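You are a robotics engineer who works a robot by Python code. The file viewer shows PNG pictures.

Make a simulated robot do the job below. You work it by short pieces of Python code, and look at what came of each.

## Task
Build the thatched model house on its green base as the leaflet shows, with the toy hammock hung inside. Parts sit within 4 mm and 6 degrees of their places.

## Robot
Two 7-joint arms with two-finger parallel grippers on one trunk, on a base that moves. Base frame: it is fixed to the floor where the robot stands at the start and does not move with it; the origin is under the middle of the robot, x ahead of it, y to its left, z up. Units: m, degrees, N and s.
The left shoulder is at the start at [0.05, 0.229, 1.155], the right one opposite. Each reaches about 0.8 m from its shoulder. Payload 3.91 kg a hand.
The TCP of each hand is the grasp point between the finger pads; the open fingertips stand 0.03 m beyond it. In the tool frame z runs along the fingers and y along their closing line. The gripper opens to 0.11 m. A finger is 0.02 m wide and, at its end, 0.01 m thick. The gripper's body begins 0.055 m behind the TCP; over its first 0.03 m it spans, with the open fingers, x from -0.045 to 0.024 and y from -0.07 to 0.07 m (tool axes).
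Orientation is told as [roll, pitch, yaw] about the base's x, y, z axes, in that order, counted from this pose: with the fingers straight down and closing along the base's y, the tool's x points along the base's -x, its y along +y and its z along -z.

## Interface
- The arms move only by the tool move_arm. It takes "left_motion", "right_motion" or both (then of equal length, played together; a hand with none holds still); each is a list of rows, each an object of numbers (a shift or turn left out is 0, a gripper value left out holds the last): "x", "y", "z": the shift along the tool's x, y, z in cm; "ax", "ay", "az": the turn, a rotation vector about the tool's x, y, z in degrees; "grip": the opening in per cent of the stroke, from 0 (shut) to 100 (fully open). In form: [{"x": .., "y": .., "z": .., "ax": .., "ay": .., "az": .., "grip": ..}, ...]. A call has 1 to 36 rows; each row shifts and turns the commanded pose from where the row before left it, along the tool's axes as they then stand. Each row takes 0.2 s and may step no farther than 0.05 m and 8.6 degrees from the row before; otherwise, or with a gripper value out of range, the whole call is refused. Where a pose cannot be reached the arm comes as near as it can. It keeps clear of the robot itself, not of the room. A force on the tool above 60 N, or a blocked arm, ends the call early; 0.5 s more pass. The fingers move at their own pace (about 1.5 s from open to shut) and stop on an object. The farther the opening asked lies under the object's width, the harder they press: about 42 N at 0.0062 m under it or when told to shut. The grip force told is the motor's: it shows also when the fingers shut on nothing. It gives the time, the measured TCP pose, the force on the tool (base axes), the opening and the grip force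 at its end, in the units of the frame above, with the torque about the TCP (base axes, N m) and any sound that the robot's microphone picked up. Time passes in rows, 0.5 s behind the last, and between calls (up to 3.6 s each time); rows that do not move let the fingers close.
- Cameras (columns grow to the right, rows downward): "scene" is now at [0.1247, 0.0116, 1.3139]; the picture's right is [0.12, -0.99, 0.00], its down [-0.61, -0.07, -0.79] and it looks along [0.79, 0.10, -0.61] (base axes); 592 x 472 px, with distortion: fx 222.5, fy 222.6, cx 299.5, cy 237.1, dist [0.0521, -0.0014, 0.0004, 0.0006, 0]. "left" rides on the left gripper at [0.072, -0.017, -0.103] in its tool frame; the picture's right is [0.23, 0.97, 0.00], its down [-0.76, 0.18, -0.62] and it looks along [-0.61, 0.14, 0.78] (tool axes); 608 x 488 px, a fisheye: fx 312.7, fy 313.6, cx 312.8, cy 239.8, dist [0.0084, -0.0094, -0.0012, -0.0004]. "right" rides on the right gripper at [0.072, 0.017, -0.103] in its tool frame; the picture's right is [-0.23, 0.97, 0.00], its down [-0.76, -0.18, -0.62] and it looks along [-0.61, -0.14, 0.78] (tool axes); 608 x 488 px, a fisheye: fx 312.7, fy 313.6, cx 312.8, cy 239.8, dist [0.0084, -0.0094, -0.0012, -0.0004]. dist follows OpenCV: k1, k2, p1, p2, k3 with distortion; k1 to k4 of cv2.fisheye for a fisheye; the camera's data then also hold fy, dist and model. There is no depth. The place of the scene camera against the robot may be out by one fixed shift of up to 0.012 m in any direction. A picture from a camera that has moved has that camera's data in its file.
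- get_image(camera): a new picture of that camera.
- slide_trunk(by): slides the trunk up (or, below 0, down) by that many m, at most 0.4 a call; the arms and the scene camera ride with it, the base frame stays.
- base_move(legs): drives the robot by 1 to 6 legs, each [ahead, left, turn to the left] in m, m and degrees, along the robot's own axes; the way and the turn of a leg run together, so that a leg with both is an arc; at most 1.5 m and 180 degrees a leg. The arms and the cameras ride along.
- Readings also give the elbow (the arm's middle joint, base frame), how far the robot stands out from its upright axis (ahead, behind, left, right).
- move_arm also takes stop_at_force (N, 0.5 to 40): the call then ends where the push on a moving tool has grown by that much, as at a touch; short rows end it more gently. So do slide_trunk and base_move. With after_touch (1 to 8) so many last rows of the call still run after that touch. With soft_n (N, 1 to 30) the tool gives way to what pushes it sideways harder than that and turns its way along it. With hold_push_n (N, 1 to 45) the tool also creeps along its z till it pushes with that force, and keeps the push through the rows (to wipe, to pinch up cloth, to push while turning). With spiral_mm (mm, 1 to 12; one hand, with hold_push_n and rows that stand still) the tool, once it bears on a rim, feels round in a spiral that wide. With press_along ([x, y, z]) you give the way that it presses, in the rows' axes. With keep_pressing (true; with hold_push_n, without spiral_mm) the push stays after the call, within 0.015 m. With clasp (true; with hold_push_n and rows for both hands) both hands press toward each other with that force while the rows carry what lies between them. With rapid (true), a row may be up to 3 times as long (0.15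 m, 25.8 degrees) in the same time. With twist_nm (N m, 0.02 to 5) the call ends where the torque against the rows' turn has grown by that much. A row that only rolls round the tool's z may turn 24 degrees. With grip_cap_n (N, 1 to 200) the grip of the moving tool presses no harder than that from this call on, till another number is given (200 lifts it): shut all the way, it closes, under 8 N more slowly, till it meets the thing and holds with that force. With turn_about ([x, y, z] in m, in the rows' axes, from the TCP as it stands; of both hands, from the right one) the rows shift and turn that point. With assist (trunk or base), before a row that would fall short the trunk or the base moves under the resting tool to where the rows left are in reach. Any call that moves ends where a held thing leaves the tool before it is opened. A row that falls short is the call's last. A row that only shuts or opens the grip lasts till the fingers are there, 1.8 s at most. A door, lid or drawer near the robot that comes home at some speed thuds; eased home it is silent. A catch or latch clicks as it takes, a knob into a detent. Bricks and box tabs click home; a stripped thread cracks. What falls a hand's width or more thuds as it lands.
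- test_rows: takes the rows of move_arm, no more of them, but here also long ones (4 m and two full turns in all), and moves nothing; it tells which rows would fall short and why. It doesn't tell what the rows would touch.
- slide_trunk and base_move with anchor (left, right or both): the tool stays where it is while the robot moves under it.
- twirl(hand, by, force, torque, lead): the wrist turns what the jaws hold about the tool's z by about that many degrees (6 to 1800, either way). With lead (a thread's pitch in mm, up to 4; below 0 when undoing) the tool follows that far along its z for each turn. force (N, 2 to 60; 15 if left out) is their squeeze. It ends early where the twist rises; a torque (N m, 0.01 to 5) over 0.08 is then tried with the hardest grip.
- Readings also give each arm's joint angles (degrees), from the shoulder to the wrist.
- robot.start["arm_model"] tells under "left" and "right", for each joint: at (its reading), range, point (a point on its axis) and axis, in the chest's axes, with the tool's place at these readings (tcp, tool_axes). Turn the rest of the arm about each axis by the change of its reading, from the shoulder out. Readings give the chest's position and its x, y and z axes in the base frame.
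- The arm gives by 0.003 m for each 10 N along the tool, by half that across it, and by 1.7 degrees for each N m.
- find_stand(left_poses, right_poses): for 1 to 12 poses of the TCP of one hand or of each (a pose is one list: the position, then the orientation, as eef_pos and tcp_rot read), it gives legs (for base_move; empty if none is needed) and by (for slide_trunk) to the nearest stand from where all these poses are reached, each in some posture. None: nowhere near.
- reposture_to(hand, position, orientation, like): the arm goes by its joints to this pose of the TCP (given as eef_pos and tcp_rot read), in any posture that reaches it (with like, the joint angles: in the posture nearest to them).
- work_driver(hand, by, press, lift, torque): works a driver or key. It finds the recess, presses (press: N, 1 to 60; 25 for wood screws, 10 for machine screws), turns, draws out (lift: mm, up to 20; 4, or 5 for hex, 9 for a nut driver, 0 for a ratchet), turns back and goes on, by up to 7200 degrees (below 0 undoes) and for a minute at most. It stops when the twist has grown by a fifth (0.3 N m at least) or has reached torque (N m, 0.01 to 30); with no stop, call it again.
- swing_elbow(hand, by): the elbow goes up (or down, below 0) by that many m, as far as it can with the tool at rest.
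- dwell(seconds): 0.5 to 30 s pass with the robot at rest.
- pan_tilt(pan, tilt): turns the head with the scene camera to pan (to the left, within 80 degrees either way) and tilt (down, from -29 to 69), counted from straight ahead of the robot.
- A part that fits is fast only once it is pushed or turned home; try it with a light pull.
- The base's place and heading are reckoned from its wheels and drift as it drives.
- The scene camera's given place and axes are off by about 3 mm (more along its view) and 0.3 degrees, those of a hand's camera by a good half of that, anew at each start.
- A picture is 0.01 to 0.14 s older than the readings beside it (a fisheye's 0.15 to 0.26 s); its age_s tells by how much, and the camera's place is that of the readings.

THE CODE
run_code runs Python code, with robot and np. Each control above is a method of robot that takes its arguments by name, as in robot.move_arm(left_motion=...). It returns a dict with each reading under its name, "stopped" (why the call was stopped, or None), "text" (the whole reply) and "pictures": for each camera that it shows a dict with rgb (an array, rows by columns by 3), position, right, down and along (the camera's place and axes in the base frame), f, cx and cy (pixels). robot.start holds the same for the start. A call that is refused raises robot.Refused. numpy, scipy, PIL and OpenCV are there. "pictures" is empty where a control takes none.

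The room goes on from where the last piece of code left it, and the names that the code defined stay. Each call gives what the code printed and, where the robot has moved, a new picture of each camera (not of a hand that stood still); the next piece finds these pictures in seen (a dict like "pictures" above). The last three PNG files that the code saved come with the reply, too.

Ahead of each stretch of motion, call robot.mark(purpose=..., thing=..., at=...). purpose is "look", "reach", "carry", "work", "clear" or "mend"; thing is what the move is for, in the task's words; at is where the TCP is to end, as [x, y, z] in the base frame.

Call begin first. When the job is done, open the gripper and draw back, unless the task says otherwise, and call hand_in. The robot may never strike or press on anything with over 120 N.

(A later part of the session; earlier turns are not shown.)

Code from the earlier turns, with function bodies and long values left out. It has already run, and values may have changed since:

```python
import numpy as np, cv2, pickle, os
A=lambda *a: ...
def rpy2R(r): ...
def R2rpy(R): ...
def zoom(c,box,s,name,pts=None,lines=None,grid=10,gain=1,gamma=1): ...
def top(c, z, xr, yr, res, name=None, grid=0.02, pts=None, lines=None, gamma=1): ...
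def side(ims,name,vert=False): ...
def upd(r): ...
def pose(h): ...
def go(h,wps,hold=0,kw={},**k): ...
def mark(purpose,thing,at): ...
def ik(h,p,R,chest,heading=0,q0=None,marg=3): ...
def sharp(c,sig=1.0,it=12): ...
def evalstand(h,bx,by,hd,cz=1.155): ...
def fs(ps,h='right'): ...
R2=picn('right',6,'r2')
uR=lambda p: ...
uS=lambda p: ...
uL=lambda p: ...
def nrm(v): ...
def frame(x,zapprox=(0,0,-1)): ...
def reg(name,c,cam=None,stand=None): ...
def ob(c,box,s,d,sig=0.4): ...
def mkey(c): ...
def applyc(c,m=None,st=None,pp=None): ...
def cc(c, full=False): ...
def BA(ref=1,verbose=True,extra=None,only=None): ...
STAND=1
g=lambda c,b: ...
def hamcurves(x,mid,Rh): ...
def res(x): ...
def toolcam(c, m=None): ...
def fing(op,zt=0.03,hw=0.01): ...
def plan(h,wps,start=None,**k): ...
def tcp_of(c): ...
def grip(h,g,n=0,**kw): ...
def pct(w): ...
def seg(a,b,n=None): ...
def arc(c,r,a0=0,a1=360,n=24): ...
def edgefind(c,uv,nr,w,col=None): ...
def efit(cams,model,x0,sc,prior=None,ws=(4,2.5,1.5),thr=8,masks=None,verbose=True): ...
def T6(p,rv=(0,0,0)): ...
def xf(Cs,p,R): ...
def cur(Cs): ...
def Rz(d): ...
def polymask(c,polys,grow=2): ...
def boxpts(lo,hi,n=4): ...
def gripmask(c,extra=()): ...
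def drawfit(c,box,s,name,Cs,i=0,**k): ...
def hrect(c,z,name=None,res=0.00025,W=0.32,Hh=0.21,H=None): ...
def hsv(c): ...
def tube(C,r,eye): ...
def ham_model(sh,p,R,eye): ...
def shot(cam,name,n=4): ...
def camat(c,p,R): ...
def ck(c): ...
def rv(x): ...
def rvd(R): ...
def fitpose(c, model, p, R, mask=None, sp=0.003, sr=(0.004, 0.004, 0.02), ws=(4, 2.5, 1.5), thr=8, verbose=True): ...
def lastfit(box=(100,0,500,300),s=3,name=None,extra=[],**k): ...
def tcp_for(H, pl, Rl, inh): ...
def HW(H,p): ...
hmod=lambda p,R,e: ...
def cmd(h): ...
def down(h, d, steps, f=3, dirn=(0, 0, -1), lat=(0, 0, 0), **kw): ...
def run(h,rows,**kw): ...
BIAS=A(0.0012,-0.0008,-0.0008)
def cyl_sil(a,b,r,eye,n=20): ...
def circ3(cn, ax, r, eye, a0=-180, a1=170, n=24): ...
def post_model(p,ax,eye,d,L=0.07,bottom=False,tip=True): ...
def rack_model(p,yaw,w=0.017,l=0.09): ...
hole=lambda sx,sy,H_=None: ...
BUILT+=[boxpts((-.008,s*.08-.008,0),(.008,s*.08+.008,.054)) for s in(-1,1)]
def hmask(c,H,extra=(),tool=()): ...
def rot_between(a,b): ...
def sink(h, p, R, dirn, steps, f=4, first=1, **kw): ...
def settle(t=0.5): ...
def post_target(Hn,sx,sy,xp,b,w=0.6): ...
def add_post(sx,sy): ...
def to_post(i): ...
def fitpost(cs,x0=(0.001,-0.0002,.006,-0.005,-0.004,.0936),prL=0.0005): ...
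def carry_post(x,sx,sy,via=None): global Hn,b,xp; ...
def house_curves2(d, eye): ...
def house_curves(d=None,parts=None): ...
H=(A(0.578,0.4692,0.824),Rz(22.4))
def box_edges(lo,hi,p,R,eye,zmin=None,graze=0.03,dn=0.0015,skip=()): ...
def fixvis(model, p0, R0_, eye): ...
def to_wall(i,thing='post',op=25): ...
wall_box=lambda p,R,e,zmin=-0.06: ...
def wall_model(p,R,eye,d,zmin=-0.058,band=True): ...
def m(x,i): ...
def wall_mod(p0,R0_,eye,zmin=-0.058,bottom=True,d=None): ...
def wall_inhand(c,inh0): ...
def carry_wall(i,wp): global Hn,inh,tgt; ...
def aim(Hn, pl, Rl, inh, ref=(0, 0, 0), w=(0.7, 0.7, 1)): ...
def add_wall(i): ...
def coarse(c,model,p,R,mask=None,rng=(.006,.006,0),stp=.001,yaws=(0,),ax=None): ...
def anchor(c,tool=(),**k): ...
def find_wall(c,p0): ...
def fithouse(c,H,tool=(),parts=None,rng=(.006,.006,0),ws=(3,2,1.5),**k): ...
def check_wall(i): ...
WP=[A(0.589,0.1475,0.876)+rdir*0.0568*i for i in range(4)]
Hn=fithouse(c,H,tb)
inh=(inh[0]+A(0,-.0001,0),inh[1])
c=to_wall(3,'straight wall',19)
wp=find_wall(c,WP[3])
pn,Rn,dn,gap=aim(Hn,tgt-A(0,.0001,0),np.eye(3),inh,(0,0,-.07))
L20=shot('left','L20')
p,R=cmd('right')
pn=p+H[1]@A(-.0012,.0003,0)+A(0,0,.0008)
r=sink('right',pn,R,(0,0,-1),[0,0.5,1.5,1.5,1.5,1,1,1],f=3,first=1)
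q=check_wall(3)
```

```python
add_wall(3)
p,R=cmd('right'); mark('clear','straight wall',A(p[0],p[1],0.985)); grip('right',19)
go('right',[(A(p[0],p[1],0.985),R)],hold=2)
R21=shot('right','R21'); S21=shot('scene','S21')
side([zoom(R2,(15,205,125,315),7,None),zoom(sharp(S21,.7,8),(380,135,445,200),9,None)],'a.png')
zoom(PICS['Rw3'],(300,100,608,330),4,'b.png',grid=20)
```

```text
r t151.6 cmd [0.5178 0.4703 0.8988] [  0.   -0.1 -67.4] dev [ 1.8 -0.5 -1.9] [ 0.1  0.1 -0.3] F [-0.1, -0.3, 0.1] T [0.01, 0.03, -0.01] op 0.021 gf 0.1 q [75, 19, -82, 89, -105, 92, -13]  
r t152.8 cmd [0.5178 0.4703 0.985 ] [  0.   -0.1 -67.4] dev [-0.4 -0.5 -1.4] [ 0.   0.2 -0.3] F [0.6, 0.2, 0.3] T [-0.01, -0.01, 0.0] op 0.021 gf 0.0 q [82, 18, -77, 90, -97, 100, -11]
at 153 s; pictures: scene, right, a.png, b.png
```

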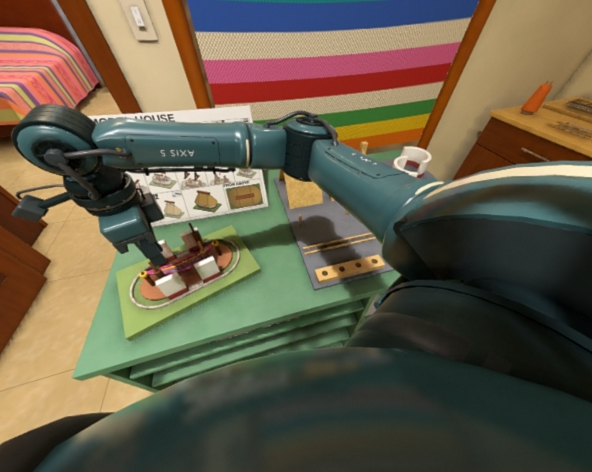

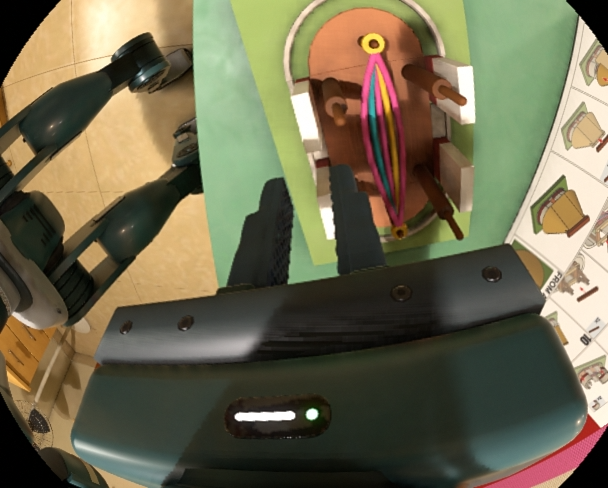

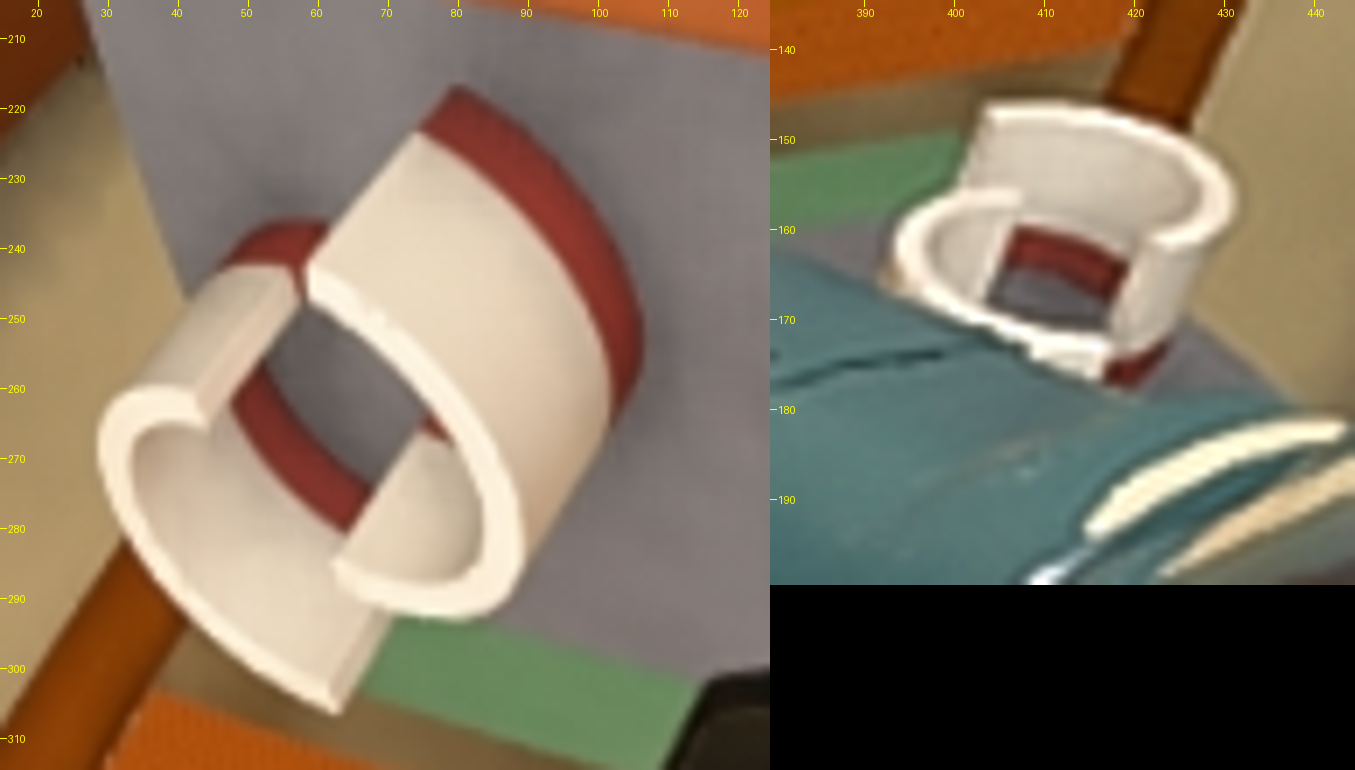

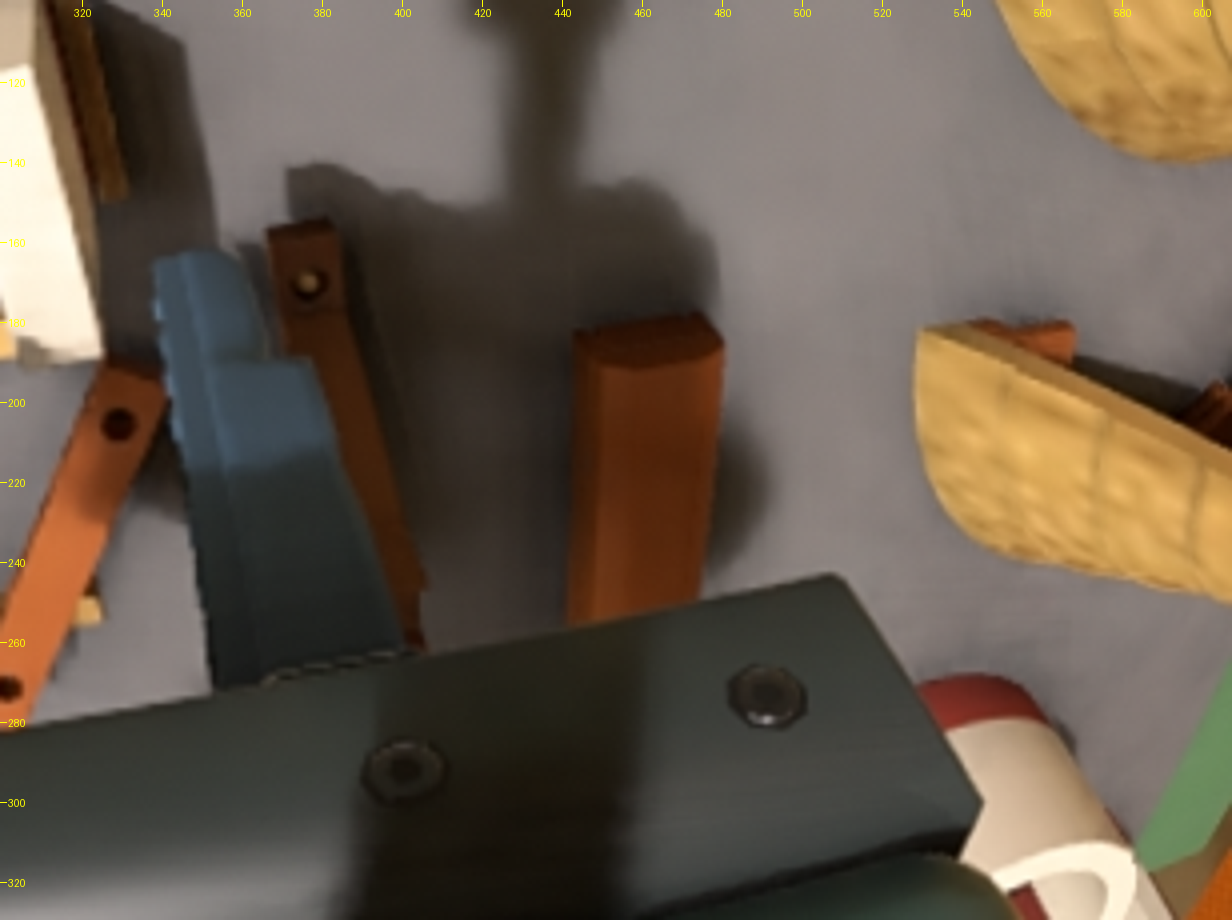

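```python
c2=cc(R2,True)
side([top(c2,0.874,(0.74,1.02),(-0.44,-0.18),0.0004),top(cc(S21),0.874,(0.74,1.02),(-0.44,-0.18),0.0004)],'a.png')
zoom(R2,(0,0,220,230),6,'b.png')
```

```text
at 153 s; pictures: a.png, b.png
```

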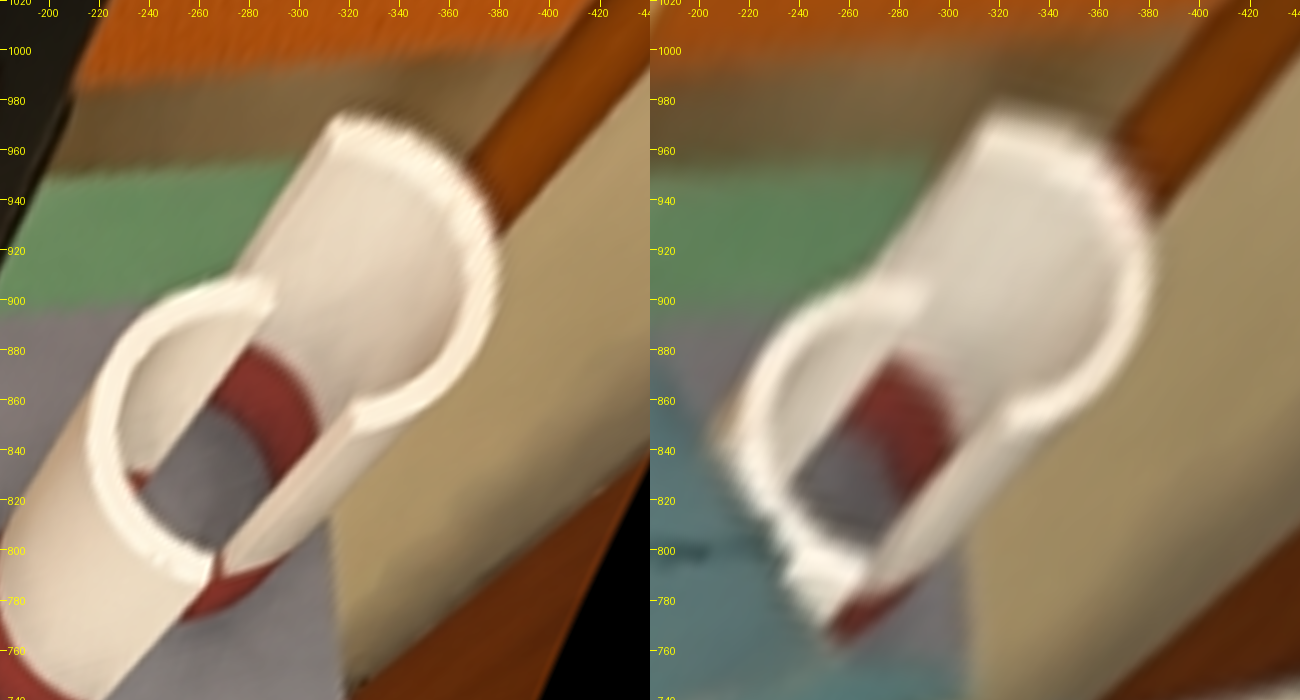

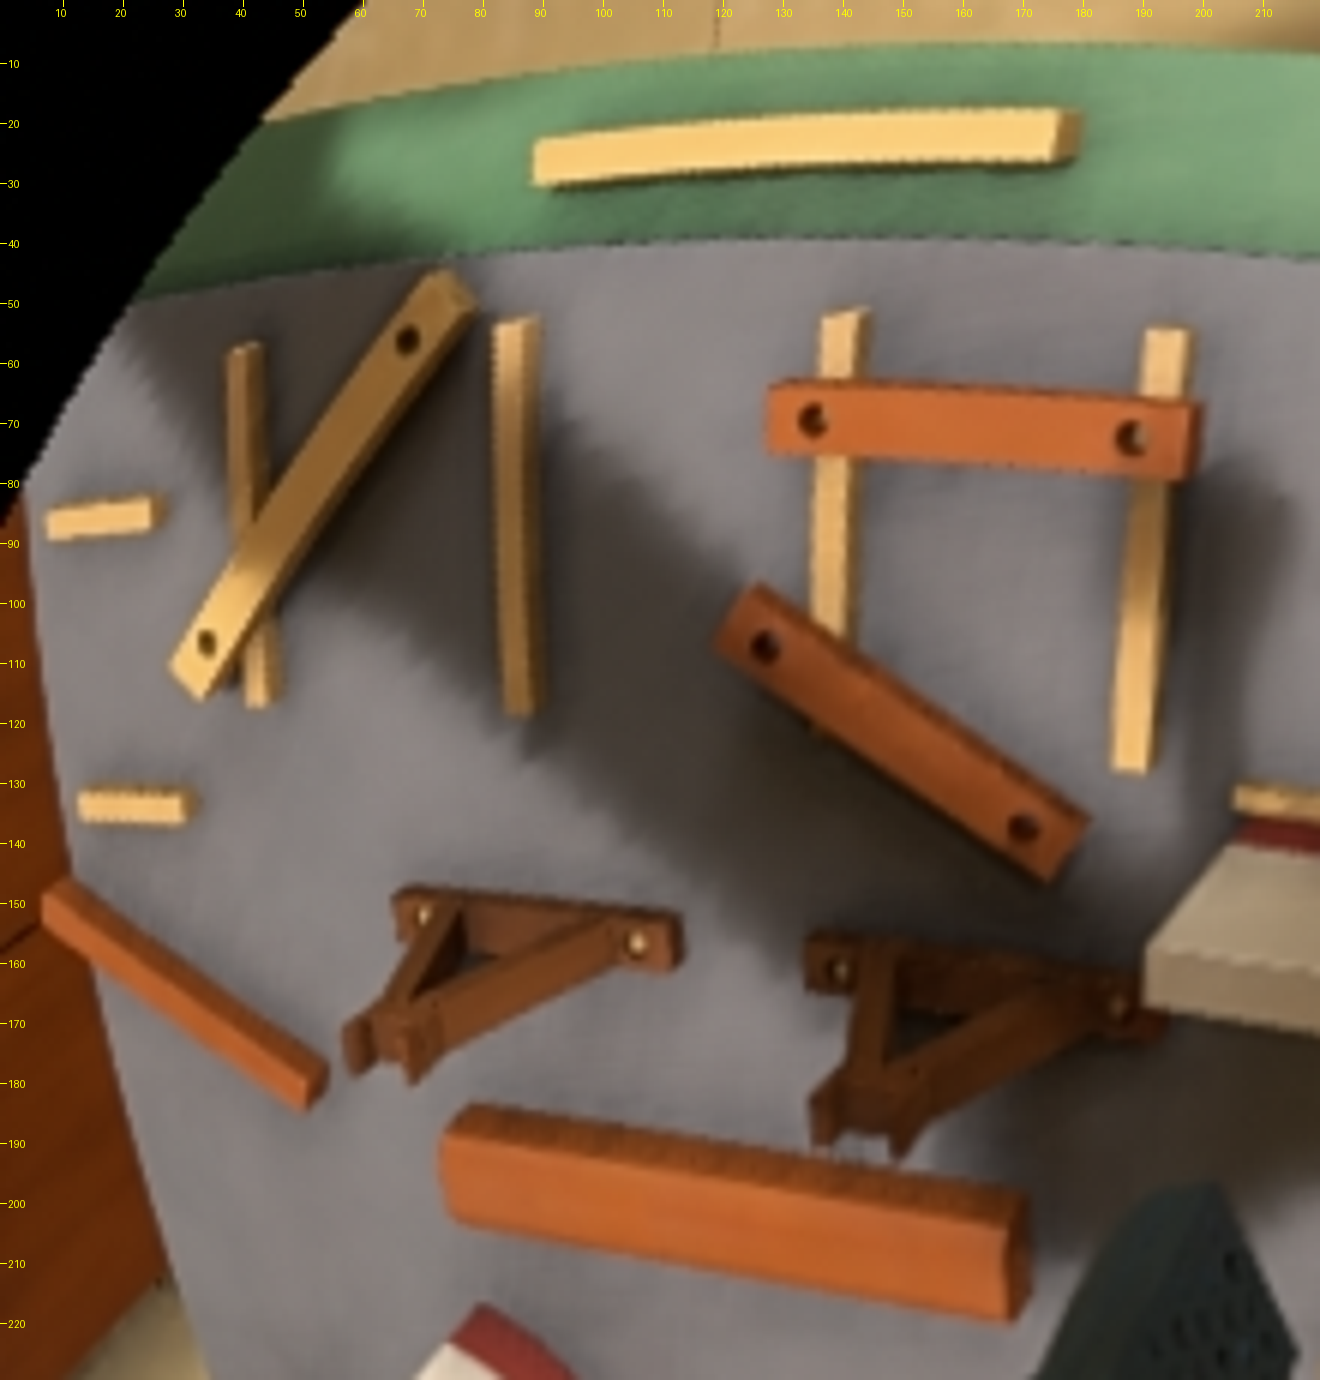

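```python
side([top(cc(R21),0.0,(-0.9,0.7),(-0.8,1.2),0.003,grid=0.2),top(cc(PICS['Rw3']),0.0,(-0.9,0.7),(-0.8,1.2),0.003,grid=0.2)],'a.png')
def ikq(nm,p,o,st,cz=1.155,q0=None):
    q,e=ik('right',p,o,(st[0],st[1],cz),st[2],q0=q0 if q0 is not None else [75,60,-80,90,-100,90,-30]); print('  %-10s err %.0f'%(nm,e*1000),q.round().astype(int).tolist()); return q
st=(0.125,-0.02,55); print(st)
ikq('B',(0.912,-0.373,0.886),(0,-20,4.6),st); ikq('B up',(0.88,-0.37,0.99),(0,-20,4.6),st); ikq('right end',(0.618,0.36,0.90),(0,-20,22.4),st)
st=(0.11,0.16,55); print(st)
ikq('A',(0.853,-0.222,0.886),(0,-20,-12.8),st); ikq('left end',(0.53,0.574,0.90),(0,-20,22.4),st)
for nm,p,y in [('cross1',(0.53,-0.11,0.84),-85),('cross2',(0.6,-0.12,0.84),-110),('cross@h',(0.56,0.513,0.92),22),('cross@h',(0.56,0.513,0.92),-158),('long',(0.55,-0.28,0.84),-135),('long',(0.55,-0.28,0.84),45),('side',(0.475,-0.16,0.84),-85),('truss',(0.65,-0.22,0.88),-85),('ridge',(0.68,-0.35,0.84),-115),('cap',(0.72,-0.17,0.85),-85),('roof',(0.86,0.12,0.97),-85),('roof3',(0.88,-0.1,0.97),-85),('roof3',(0.88,-0.1,1.08),-85),('top',(0.552,0.533,1.12),-68),('top',(0.552,0.533,1.12),112)]: ikq(nm,p,(0,0,y),st)
```

```text
(0.125, -0.02, 55)
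  B          err 35 [88, 108, -111, 60, -87, 49, -169]
  B up       err 27 [84, 117, -86, 71, -94, 68, -169]
  right end  err 0 [81, 29, -91, 77, -116, 81, -96]
(0.11, 0.16, 55)
  A          err 0 [78, 113, -107, 60, -76, 49, -166]
  left end   err 0 [82, 19, -92, 76, -117, 84, -88]
  cross1     err 0 [55, 140, -117, 129, -100, 35, -53]
  cross2     err 0 [60, 134, -111, 116, -88, 43, -38]
  cross@h    err 0 [81, 30, -83, 77, -98, 90, -101]
  cross@h    err 0 [76, 30, -76, 77, -103, 94, 78]
  long       err 0 [62, 144, -125, 97, -63, 39, -57]
  long       err 0 [-4, 115, -118, 97, -123, -35, -144]
  side       err 0 [42, 142, -127, 129, -96, 15, -63]
  truss      err 0 [71, 138, -108, 95, -77, 59, -89]
  ridge      err 0 [86, 126, -123, 53, -64, 63, -90]
  cap        err 0 [68, 122, -108, 86, -73, 56, -83]
  roof       err 0 [78, 81, -75, 65, -93, 93, -57]
  roof3      err 0 [74, 94, -75, 45, -88, 90, -89]
  roof3      err 0 [89, 87, -51, 38, -122, 112, -96]
  top        err 0 [98, 22, -73, 64, -92, 111, -14]
  top        err 80 [99, 32, -78, 78, -86, 105, -169]
at 153 s; pictures: a.png
```

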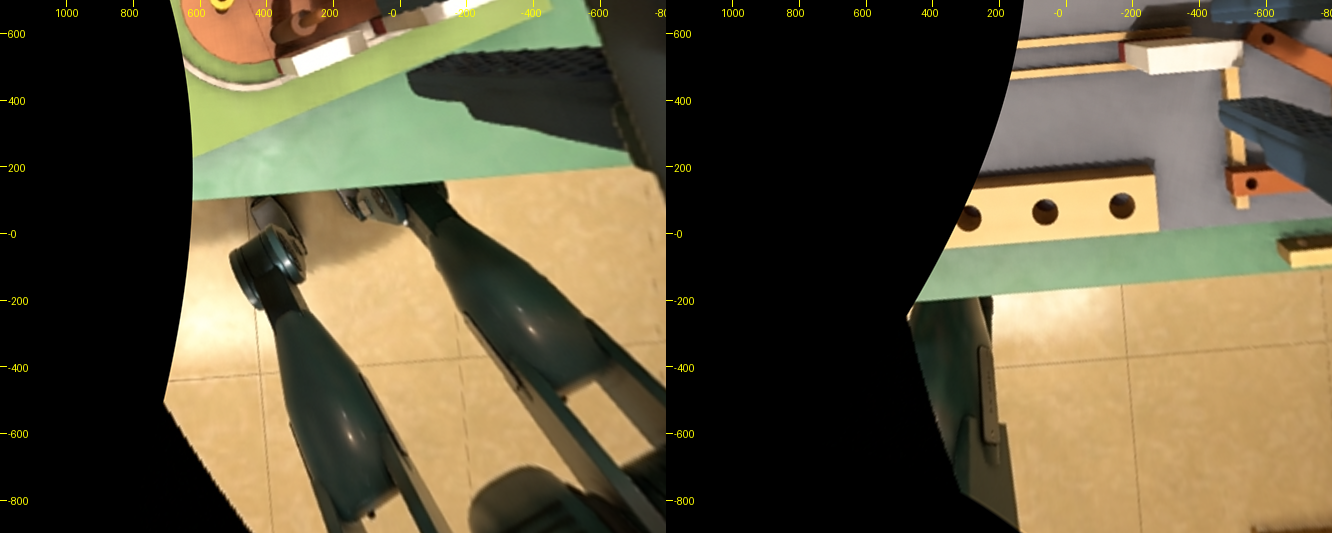

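```python
def leanR(yaw,lean):  # camera on the far side, fingers leaning forward (along the heading yaw)
    return Rz(yaw)@rv(np.radians([0,-lean,0]))@rpy2R((0,0,180))
ST2=(0.128,0.0,45); ST3=(0.114,0.175,45)
print(ST2); q=ikq('B',(0.912,-0.373,0.886),leanR(4.6,20),ST2); ikq('B up',(0.88,-0.37,0.99),leanR(4.6,20),ST2); ikq('right end',(0.618,0.36,0.90),leanR(22.4,20),ST2,q0=q)
print(ST3); q=ikq('A',(0.853,-0.222,0.886),leanR(-12.8,20),ST3); ikq('left end',(0.53,0.574,0.90),leanR(22.4,20),ST3,q0=q)
for nm,p,y in [('cross1',(0.53,-0.11,0.84),-85),('long',(0.55,-0.28,0.84),-135),('side',(0.475,-0.16,0.84),-85),('truss',(0.65,-0.22,0.88),-85),('ridge',(0.68,-0.35,0.84),-115),('roof3',(0.88,-0.1,0.97),-85),('top',(0.552,0.533,1.12),-68)]: ikq(nm,p,(0,0,y),ST3)
def base(): return A(ST['robot x, y, heading'])
def ride(p,R,b0,b1):
    Q=Rz(b1[2]-b0[2]); return Q@(A(p)-A(b0[0],b0[1],0))+A(b1[0],b1[1],0),Q@R
print(base())
ph,Rh_=ride(A(0.868,-0.375,1.0),leanR(4.6,20),A(ST2),base()); print(ph,R2rpy(Rh_))
p,R=cmd('right')
W=[(A(0.56,0.36,1.02),(0,0,-85)),(A(0.66,0.0,1.03),(0,10,-150)),(ph,Rh_)]
rows=plan('right',W,step=0.045,ang=8); print(len(rows)); print(robot.test_rows(right_motion=rows)['text'])
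```

```text
(0.128, 0.0, 45)
  B          err 0 [64, 89, -90, 40, -66, 54, -13]
  B up       err 0 [74, 102, -77, 59, -85, 69, -1]
  right end  err 0 [75, 16, -80, 70, -125, 86, 76]
(0.114, 0.175, 45)
  A          err 0 [66, 100, -94, 59, -78, 49, 17]
  left end   err 0 [75, 5, -80, 67, -127, 89, 83]
  cross1     err 0 [56, 130, -107, 129, -102, 42, -49]
  long       err 0 [67, 137, -116, 99, -77, 47, -47]
  side       err 0 [54, 140, -117, 130, -101, 34, -61]
  truss      err 0 [68, 126, -101, 95, -78, 61, -85]
  ridge      err 0 [78, 114, -119, 56, -61, 61, -87]
  roof3      err 0 [80, 79, -74, 39, -96, 93, -90]
  top        err 0 [99, 7, -74, 53, -93, 109, -20]
[ 0.0955  0.2658 30.5   ]
[ 0.718  -0.2825  1.    ] [  0.   20.  170.1]
19
every row is in reach
at 153 s; pictures: scene
```

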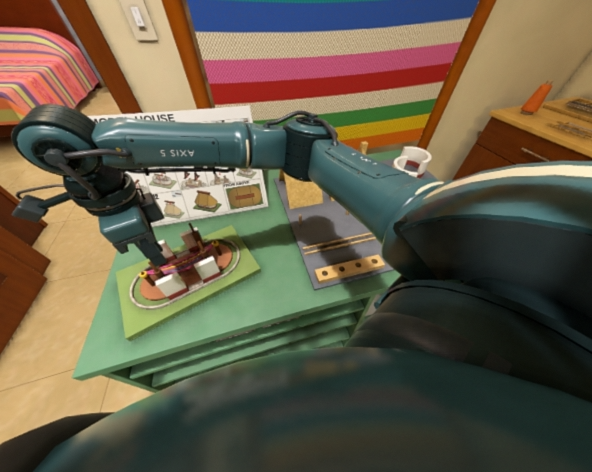

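```python
mark('reach','curved wall',(0.912,-0.373,0.886))
rows[3]['grip']=32
run('right',rows+[{}]*2)
R22=shot('right','R22')
def drive(to):
    global STAND
    b0=base(); th=np.radians(to[2]-b0[2]); d=(Rz(b0[2]).T@A(to[0]-b0[0],to[1]-b0[1],0))[:2]
    if abs(th)>1e-3: d=np.linalg.solve(np.array([[np.sin(th),-(1-np.cos(th))],[1-np.cos(th),np.sin(th)]])/th,d)
    p,R=cmd('right'); r=upd(robot.base_move(legs=[[float(d[0]),float(d[1]),float(np.degrees(th))]])); b1=base()
    CMD['right']=ride(p,R,b0,b1); STAND+=1; m,M=pose('right')
    print('drive',b1,r['stopped'],[l for l in r['text'].split('\n') if 'bump' in l or 'sound' in l],'cmd',CMD['right'][0],R2rpy(CMD['right'][1]),'dev',((m-CMD['right'][0])*1000).round(1),rvd(M@CMD['right'][1].T).round(2))
drive(ST2)
settle(); R23=shot('right','R23')
zoom(R22,(0,0,608,330),2.4,'a.png',grid=50)
```

```text
r t157.3 cmd [ 0.718  -0.2825  1.    ] [  0.   20.  170.1] dev [-2.9 -2.6 -3. ] [0.3 0.1 0.1] F [-0.1, -0.5, 0.6] T [0.0, 0.01, 0.0] op 0.0348 gf 0.1 q [78, 106, -80, 64, -86, 70, 0]  
drive [ 0.1337  0.0002 45.2   ] None [] cmd [ 0.875  -0.3722  1.    ] [   0.    20.  -175.2] dev [-8.4 -4.7 -4.4] [ 0.18  0.12 -0.03]
(resync right [-8.8 -4.8 -3.3] )
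at 161 s; pictures: scene, right, left, a.png
```

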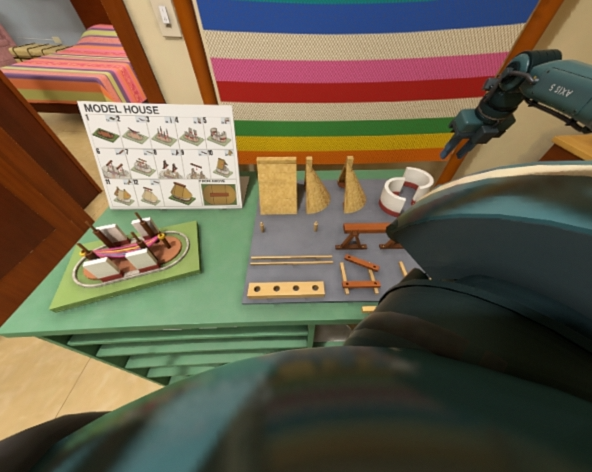

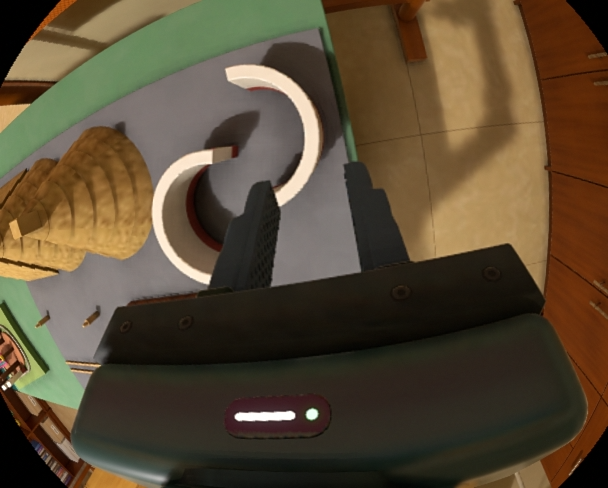

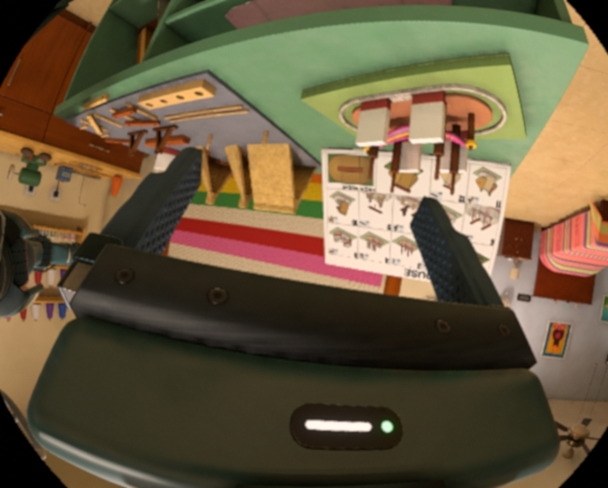

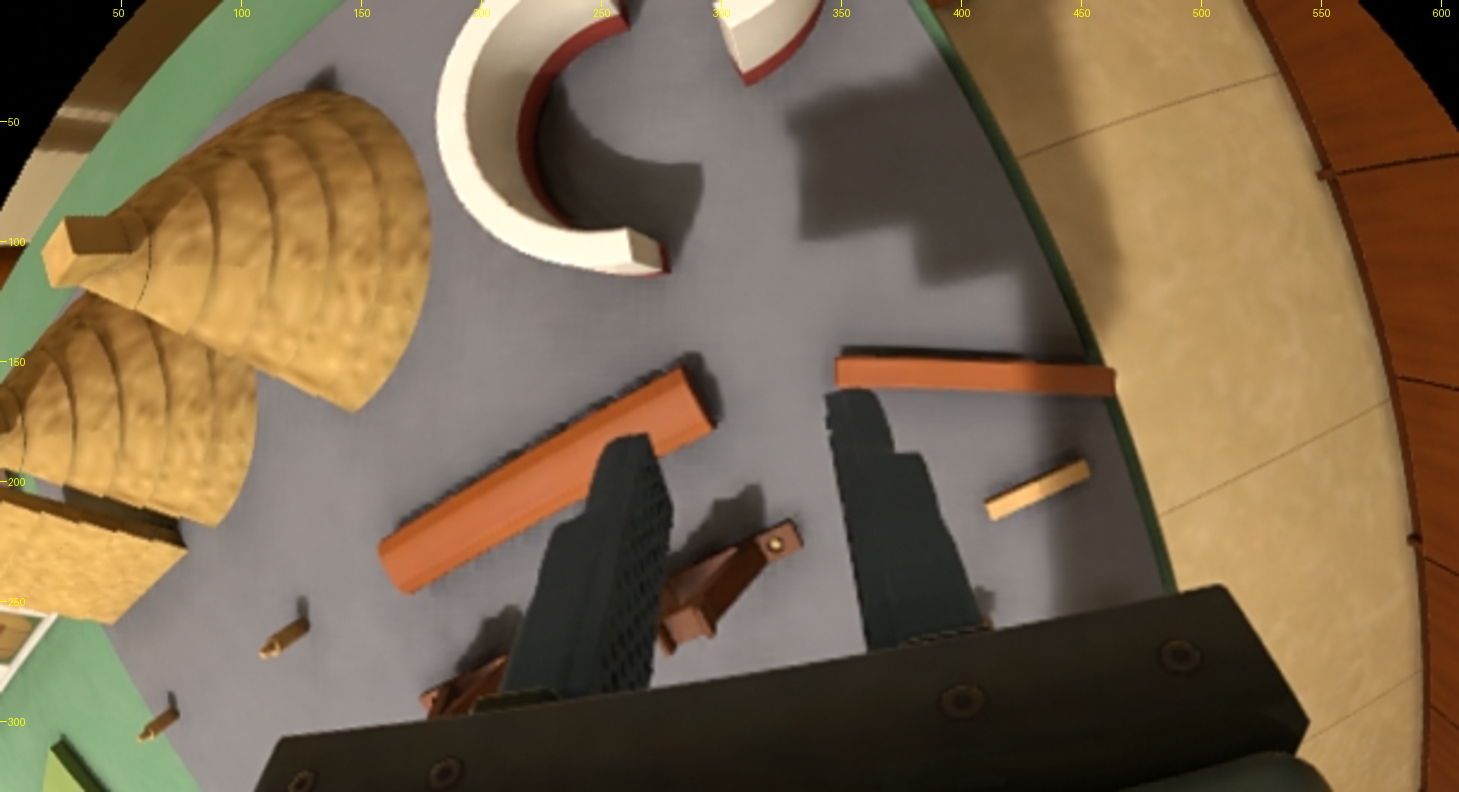

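```python
BIAS[:]=0
CD=A(.050,.062,.070,.020,0.0005)
def ring_curves(eye,d=None,vis=None):
    ri,ro,h,bh,g=CD if d is None else d; e=eye if vis is None else vis; C=[]
    def ar(r,z,a0,a1,n): return arc((0,0,z),r,a0,a1,n)
    C+=[ar(ri,0,3,177,60),ar(ro,0,3,177,60)]
    for s in(-1,1):
        C.append(seg((s*(ri+.001),g,0),(s*(ro-.001),g,0),8))
        if e[1]<-0.004:  # end faces seen
            C+=[seg((s*ri,g,-.003),(s*ri,g,-h+.003),14),seg((s*ro,g,-.003),(s*ro,g,-h+.003),14),seg((s*(ri+.001),g,-h),(s*(ro-.001),g,-h),6),seg((s*(ri+.001),g,-h+bh),(s*(ro-.001),g,-h+bh),6)]
        else:
            if s*e[0]>ro+.004: C.append(seg((s*ro,g,-.003),(s*ro,g,-h+.003),14))
            if s*e[0]<ri-.01: C.append(seg((s*ri,g,-.003),(s*ri,g,-h+.003),14))
    a=np.arange(3,178,3.); n=np.c_[np.cos(np.radians(a)),np.sin(np.radians(a))]; de=n@e[:2]
    for r,ok in((CD[1],de>CD[1]+.012),(CD[0],de<CD[0]-.015)):
        idx=np.where(ok)[0]
        for run_ in np.split(idx,np.where(np.diff(idx)>1)[0]+1):
            if len(run_)>=3:
                rr=ro if r==CD[1] else ri
                for z in(-h,-h+bh): C.append(np.c_[rr*n[run_],np.full(len(run_),z)])
    return C
def ring_mod(p0,R0_,eye): return fixvis(lambda p,R,e: ring_curves(e),p0,R0_,eye)
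k=ck(R23); mk=gripmask(R23)
pB,RB=A(0.9115,-0.3175,0.874),Rz(-85.4-90); pA,RA=A(0.845,-0.2775,0.874),Rz(77.2-90)
pB,RB=coarse(k,ring_mod(pB,RB,k['position']),pB,RB,mk,(.016,.016,0),yaws=(-6,-4,-2,0,2,4,6))
pA,RA=coarse(k,ring_mod(pA,RA,k['position']),pA,RA,mk,(.016,.016,0),yaws=(-6,-4,-2,0,2,4,6))
k2=ck(R22); pA0,RA0=A(0.845,-0.2775,0.874),Rz(77.2-90); pA0,RA0=coarse(k2,ring_mod(pA0,RA0,k2['position']),pA0,RA0,gripmask(R22),(.016,.016,0),yaws=(-6,-4,-2,0,2,4,6))
PS=[(pB,RB,k),(pA,RA,k),(pA0,RA0,k2)]
def m(x,i):
    p,R,c=PS[i]; q=x[5+6*i:11+6*i]; return xf(ring_curves(None,x[:5],R.T@(c['position']-p)),p+q[:3],rv(q[3:])@R)
pr=np.r_[.0005,.0005,.001,.001,.001,[.002,.002,.002,.003,.003,.03]*3]
x=efit([k,k,k2],m,np.r_[CD,np.zeros(18)],pr,prior=pr,masks=[mk,mk,gripmask(R22)],ws=(3,2,1.5)); print(x[:5]*1000,efit.sd[:5]*1000)
FP=[]
for i in range(3): q=x[5+6*i:11+6*i]; FP.append((PS[i][0]+q[:3],rv(q[3:])@PS[i][1])); print(FP[-1][0],rvd(FP[-1][1]))
side([drawfit(k,(200,50,340,220),5,None,m(x,0),0),drawfit(k2,(170,0,300,130),6,None,m(x,2),2)],'a.png')
```

```text
coarse [-3.  1.  0.] 2 4.36
  coarse [0. 3. 0.] -2 3.65
  coarse [7. 4. 0.] 2 4.09
efit n [128, 188, 195] med|r| [0.12, 0.08, 0.11] inl [126, 185, 194]
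[50.776  62.2894 68.8854 18.9526  0.9409] [0.1859 0.2239 0.3799 0.2522 0.269 ]
[ 0.9083 -0.316   0.8731] [   0.2279    0.0245 -174.147 ]
[ 0.8442 -0.2755  0.8735] [ -0.0227  -0.1792 -14.1097]
[ 0.8507 -0.275   0.8767] [ -0.2701  -0.2668 -11.9029]
at 161 s; pictures: a.png
```

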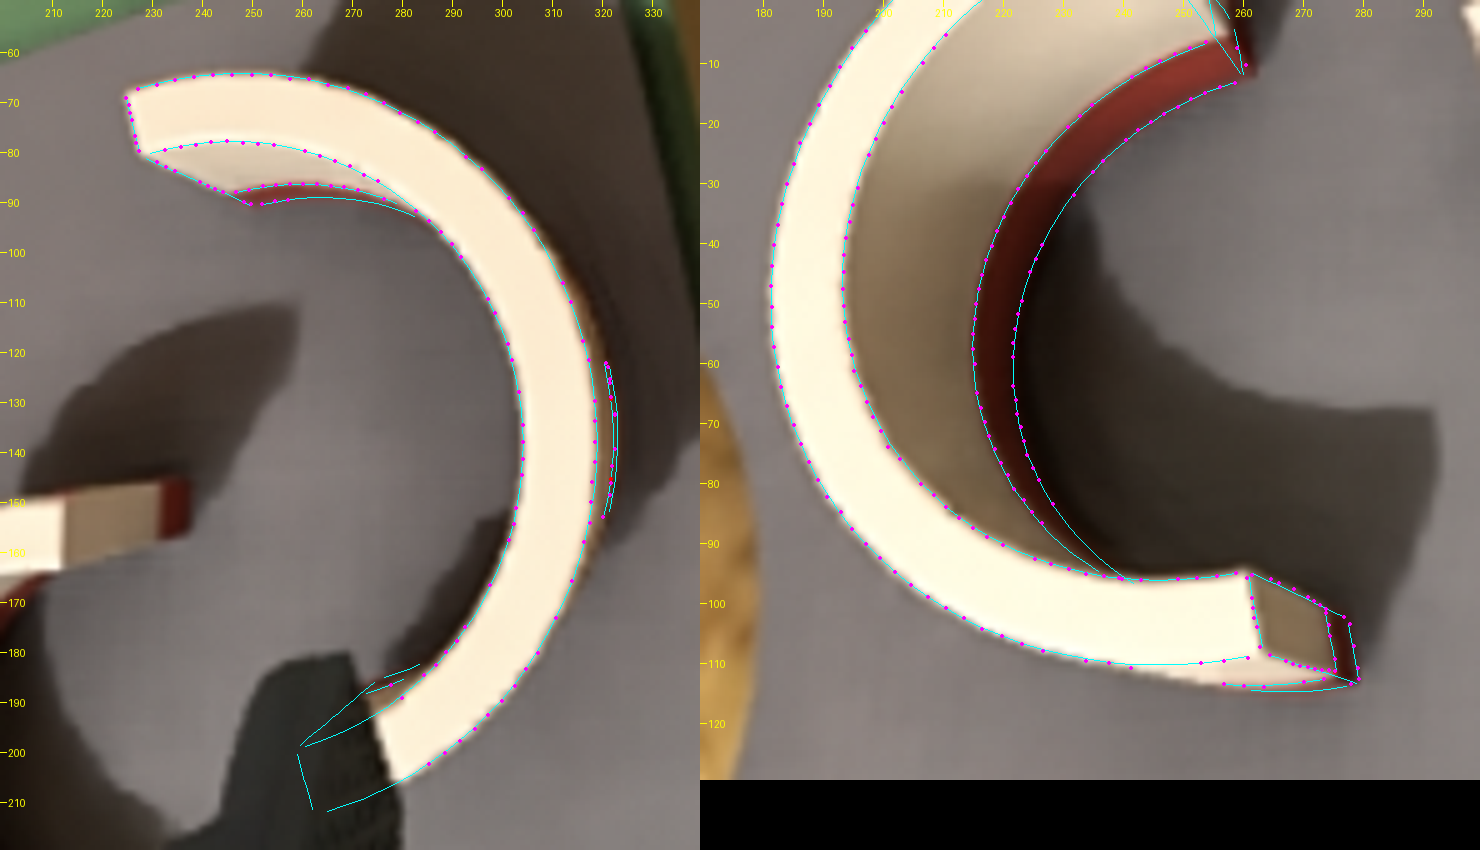

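```python
x1=x.copy(); x1[4]=0; x1[5+5]+=np.radians(1); x1[11+5]+=np.radians(1); x1[17+5]-=np.radians(1)
x=efit([k,k,k2],m,x1,pr,prior=pr,masks=[mk,mk,gripmask(R22)],ws=(2,1.5)); print(x[:5]*1000,efit.sd[:5]*1000)
FP=[]
for i in range(3): q=x[5+6*i:11+6*i]; FP.append((PS[i][0]+q[:3],rv(q[3:])@PS[i][1])); print(FP[-1][0],rvd(FP[-1][1]))
side([drawfit(k,(140,50,340,290),4,None,m(x,0)+m(x,1),1),drawfit(k2,(170,0,300,130),6,None,m(x,2),2)],'a.png')
```

```text
efit n [133, 181, 199] med|r| [0.14, 0.07, 0.11] inl [131, 178, 198]
[50.7676 62.326  68.6665 18.8679 -0.1913] [0.1853 0.2239 0.3771 0.2429 0.1955]
[ 0.9084 -0.316   0.8727] [   0.3423   -0.0225 -175.214 ]
[ 0.8442 -0.2758  0.8738] [ -0.026   -0.2578 -12.9072]
[ 0.8508 -0.275   0.8765] [ -0.3858  -0.335  -13.1062]
at 161 s; pictures: a.png
```

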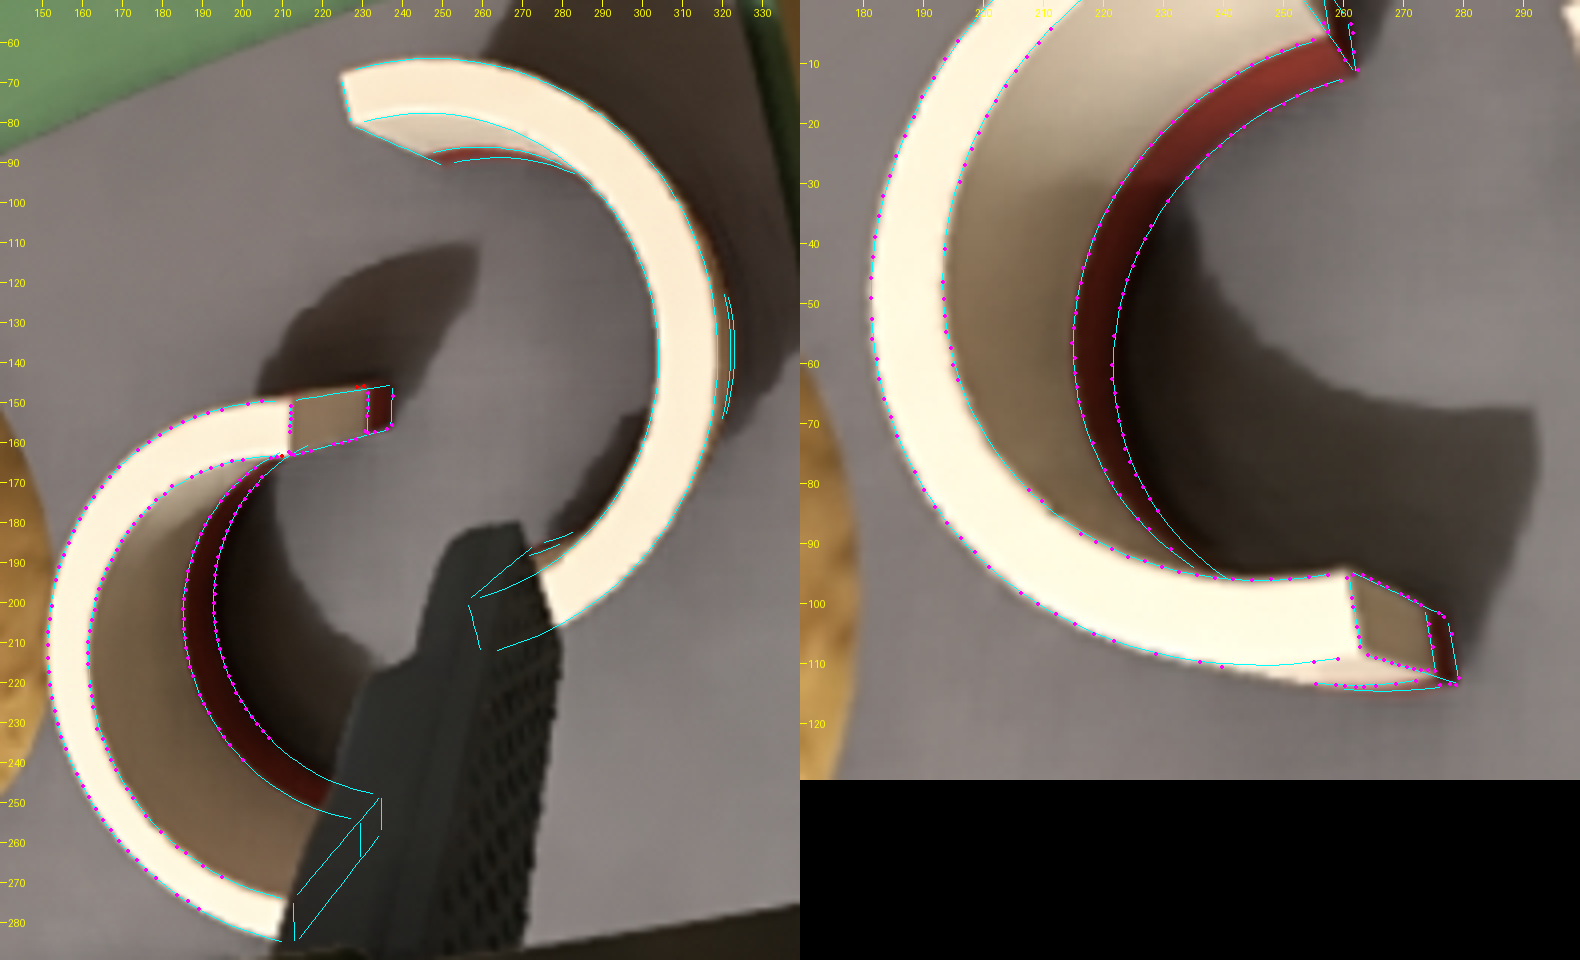

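```python
CD=A(.0506,.0622,.0695,.0192,-0.0001)
def ring_grasp(pr_,Rr_,lean=20):
    yw=np.degrees(np.arctan2(Rr_[1,0],Rr_[0,0])); yw=(yw+90)%180-90
    Rg=leanR(yw,lean); g=pr_+Rr_@A(0,.0564,-.0095)-Rg[:,2]*.020
    return g,Rg,(Rg.T@(pr_-g),Rg.T@Rz(np.degrees(np.arctan2(Rr_[1,0],Rr_[0,0]))))
pB,RB=FP[0]; pB=A(pB[0],pB[1],0.8735)
g,Rg,inh0=ring_grasp(pB,RB); print(g,R2rpy(Rg),inh0[0])
go('right',[(g-Rg[:,2]*0.04,Rg,28)],hold=3,step=0.028)
R24=shot('right','R24'); k=ck(R24); mk=gripmask(R24)
p_,R_=coarse(k,ring_mod(pB,RB,k['position']),pB,RB,mk,(.005,.005,0))
pB,RB=fitpose(k,ring_mod(p_,R_,k['position']),p_,R_,mk,sp=.002,sr=(.003,.003,.01),ws=(3,2,1.5)); print(pB,rvd(RB)); lastfit((130,30,400,290),4,'a.png')
L24=shot('left','L24'); kL=cc(L24)
mkL=polymask(kL,[HW(H,b) for b in BUILT],2)|gripmask(L24)
p_,R_=coarse(kL,hmod,*H,mkL,(.02,.02,0),stp=.002,yaws=(-1,0,1)); HL=fitpose(kL,hmod,p_,R_,mkL,sp=(.004,.004,.002),sr=(.003,.003,.01),ws=(3,2,1.5)); print(HL[0],rvd(HL[1])); lastfit((290,40,540,170),5,'b.png')
kL=cc(L20); H_=fitpose(kL,hmod,*H,polymask(kL,[HW(H,b) for b in BUILT],2),sp=(.004,.004,.002),sr=(.003,.003,.01),ws=(4,2,1.5)); print('old stand',H_[0],rvd(H_[1]))
```

```text
[ 0.9063 -0.3727  0.8828] [  -0.       20.     -175.2143] [ 0.0032 -0.0564  0.0111]
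r t162.0 cmd [ 0.8927 -0.3739  0.9204] [  -0.    20.  -175.2] dev [ 0.1 -0.5 -0.5] [ 0.2  0.1 -0. ] F [0.4, 0.2, -0.7] T [0.02, 0.01, 0.0] op 0.0311 gf 0.1 q [75, 98, -92, 54, -76, 57, -6]  
  coarse [-2.  4.  0.] 0 0.9
efit n [3] med|r| [0.19] inl [3]
  shift mm [-0.42  0.93  0.37] turn [ 0.   -0.    0.07] sd [0.47 1.   1.79] [0.17 0.17 0.55]
[ 0.906  -0.311   0.8739] [   0.3468   -0.022  -175.1397]
  coarse [-2. -4.  0.] 0 2.17
efit n [195] med|r| [0.07] inl [192]
  shift mm [0.8  1.05 0.98] turn [-0.08 -0.01  0.16] sd [0.4  0.12 0.24] [0.06 0.09 0.1 ]
[0.5768 0.4663 0.825 ] [-0.0783  0.0049 22.5585]
efit n [181] med|r| [0.09] inl [180]
  shift mm [ 0.01 -2.29 -0.01] turn [-0.12  0.06  0.02] sd [0.38 0.32 0.31] [0.07 0.1  0.08]
old stand [0.578  0.4669 0.824 ] [-0.1059  0.0804 22.4229]
at 162 s; pictures: scene, right, a.png, b.png
```

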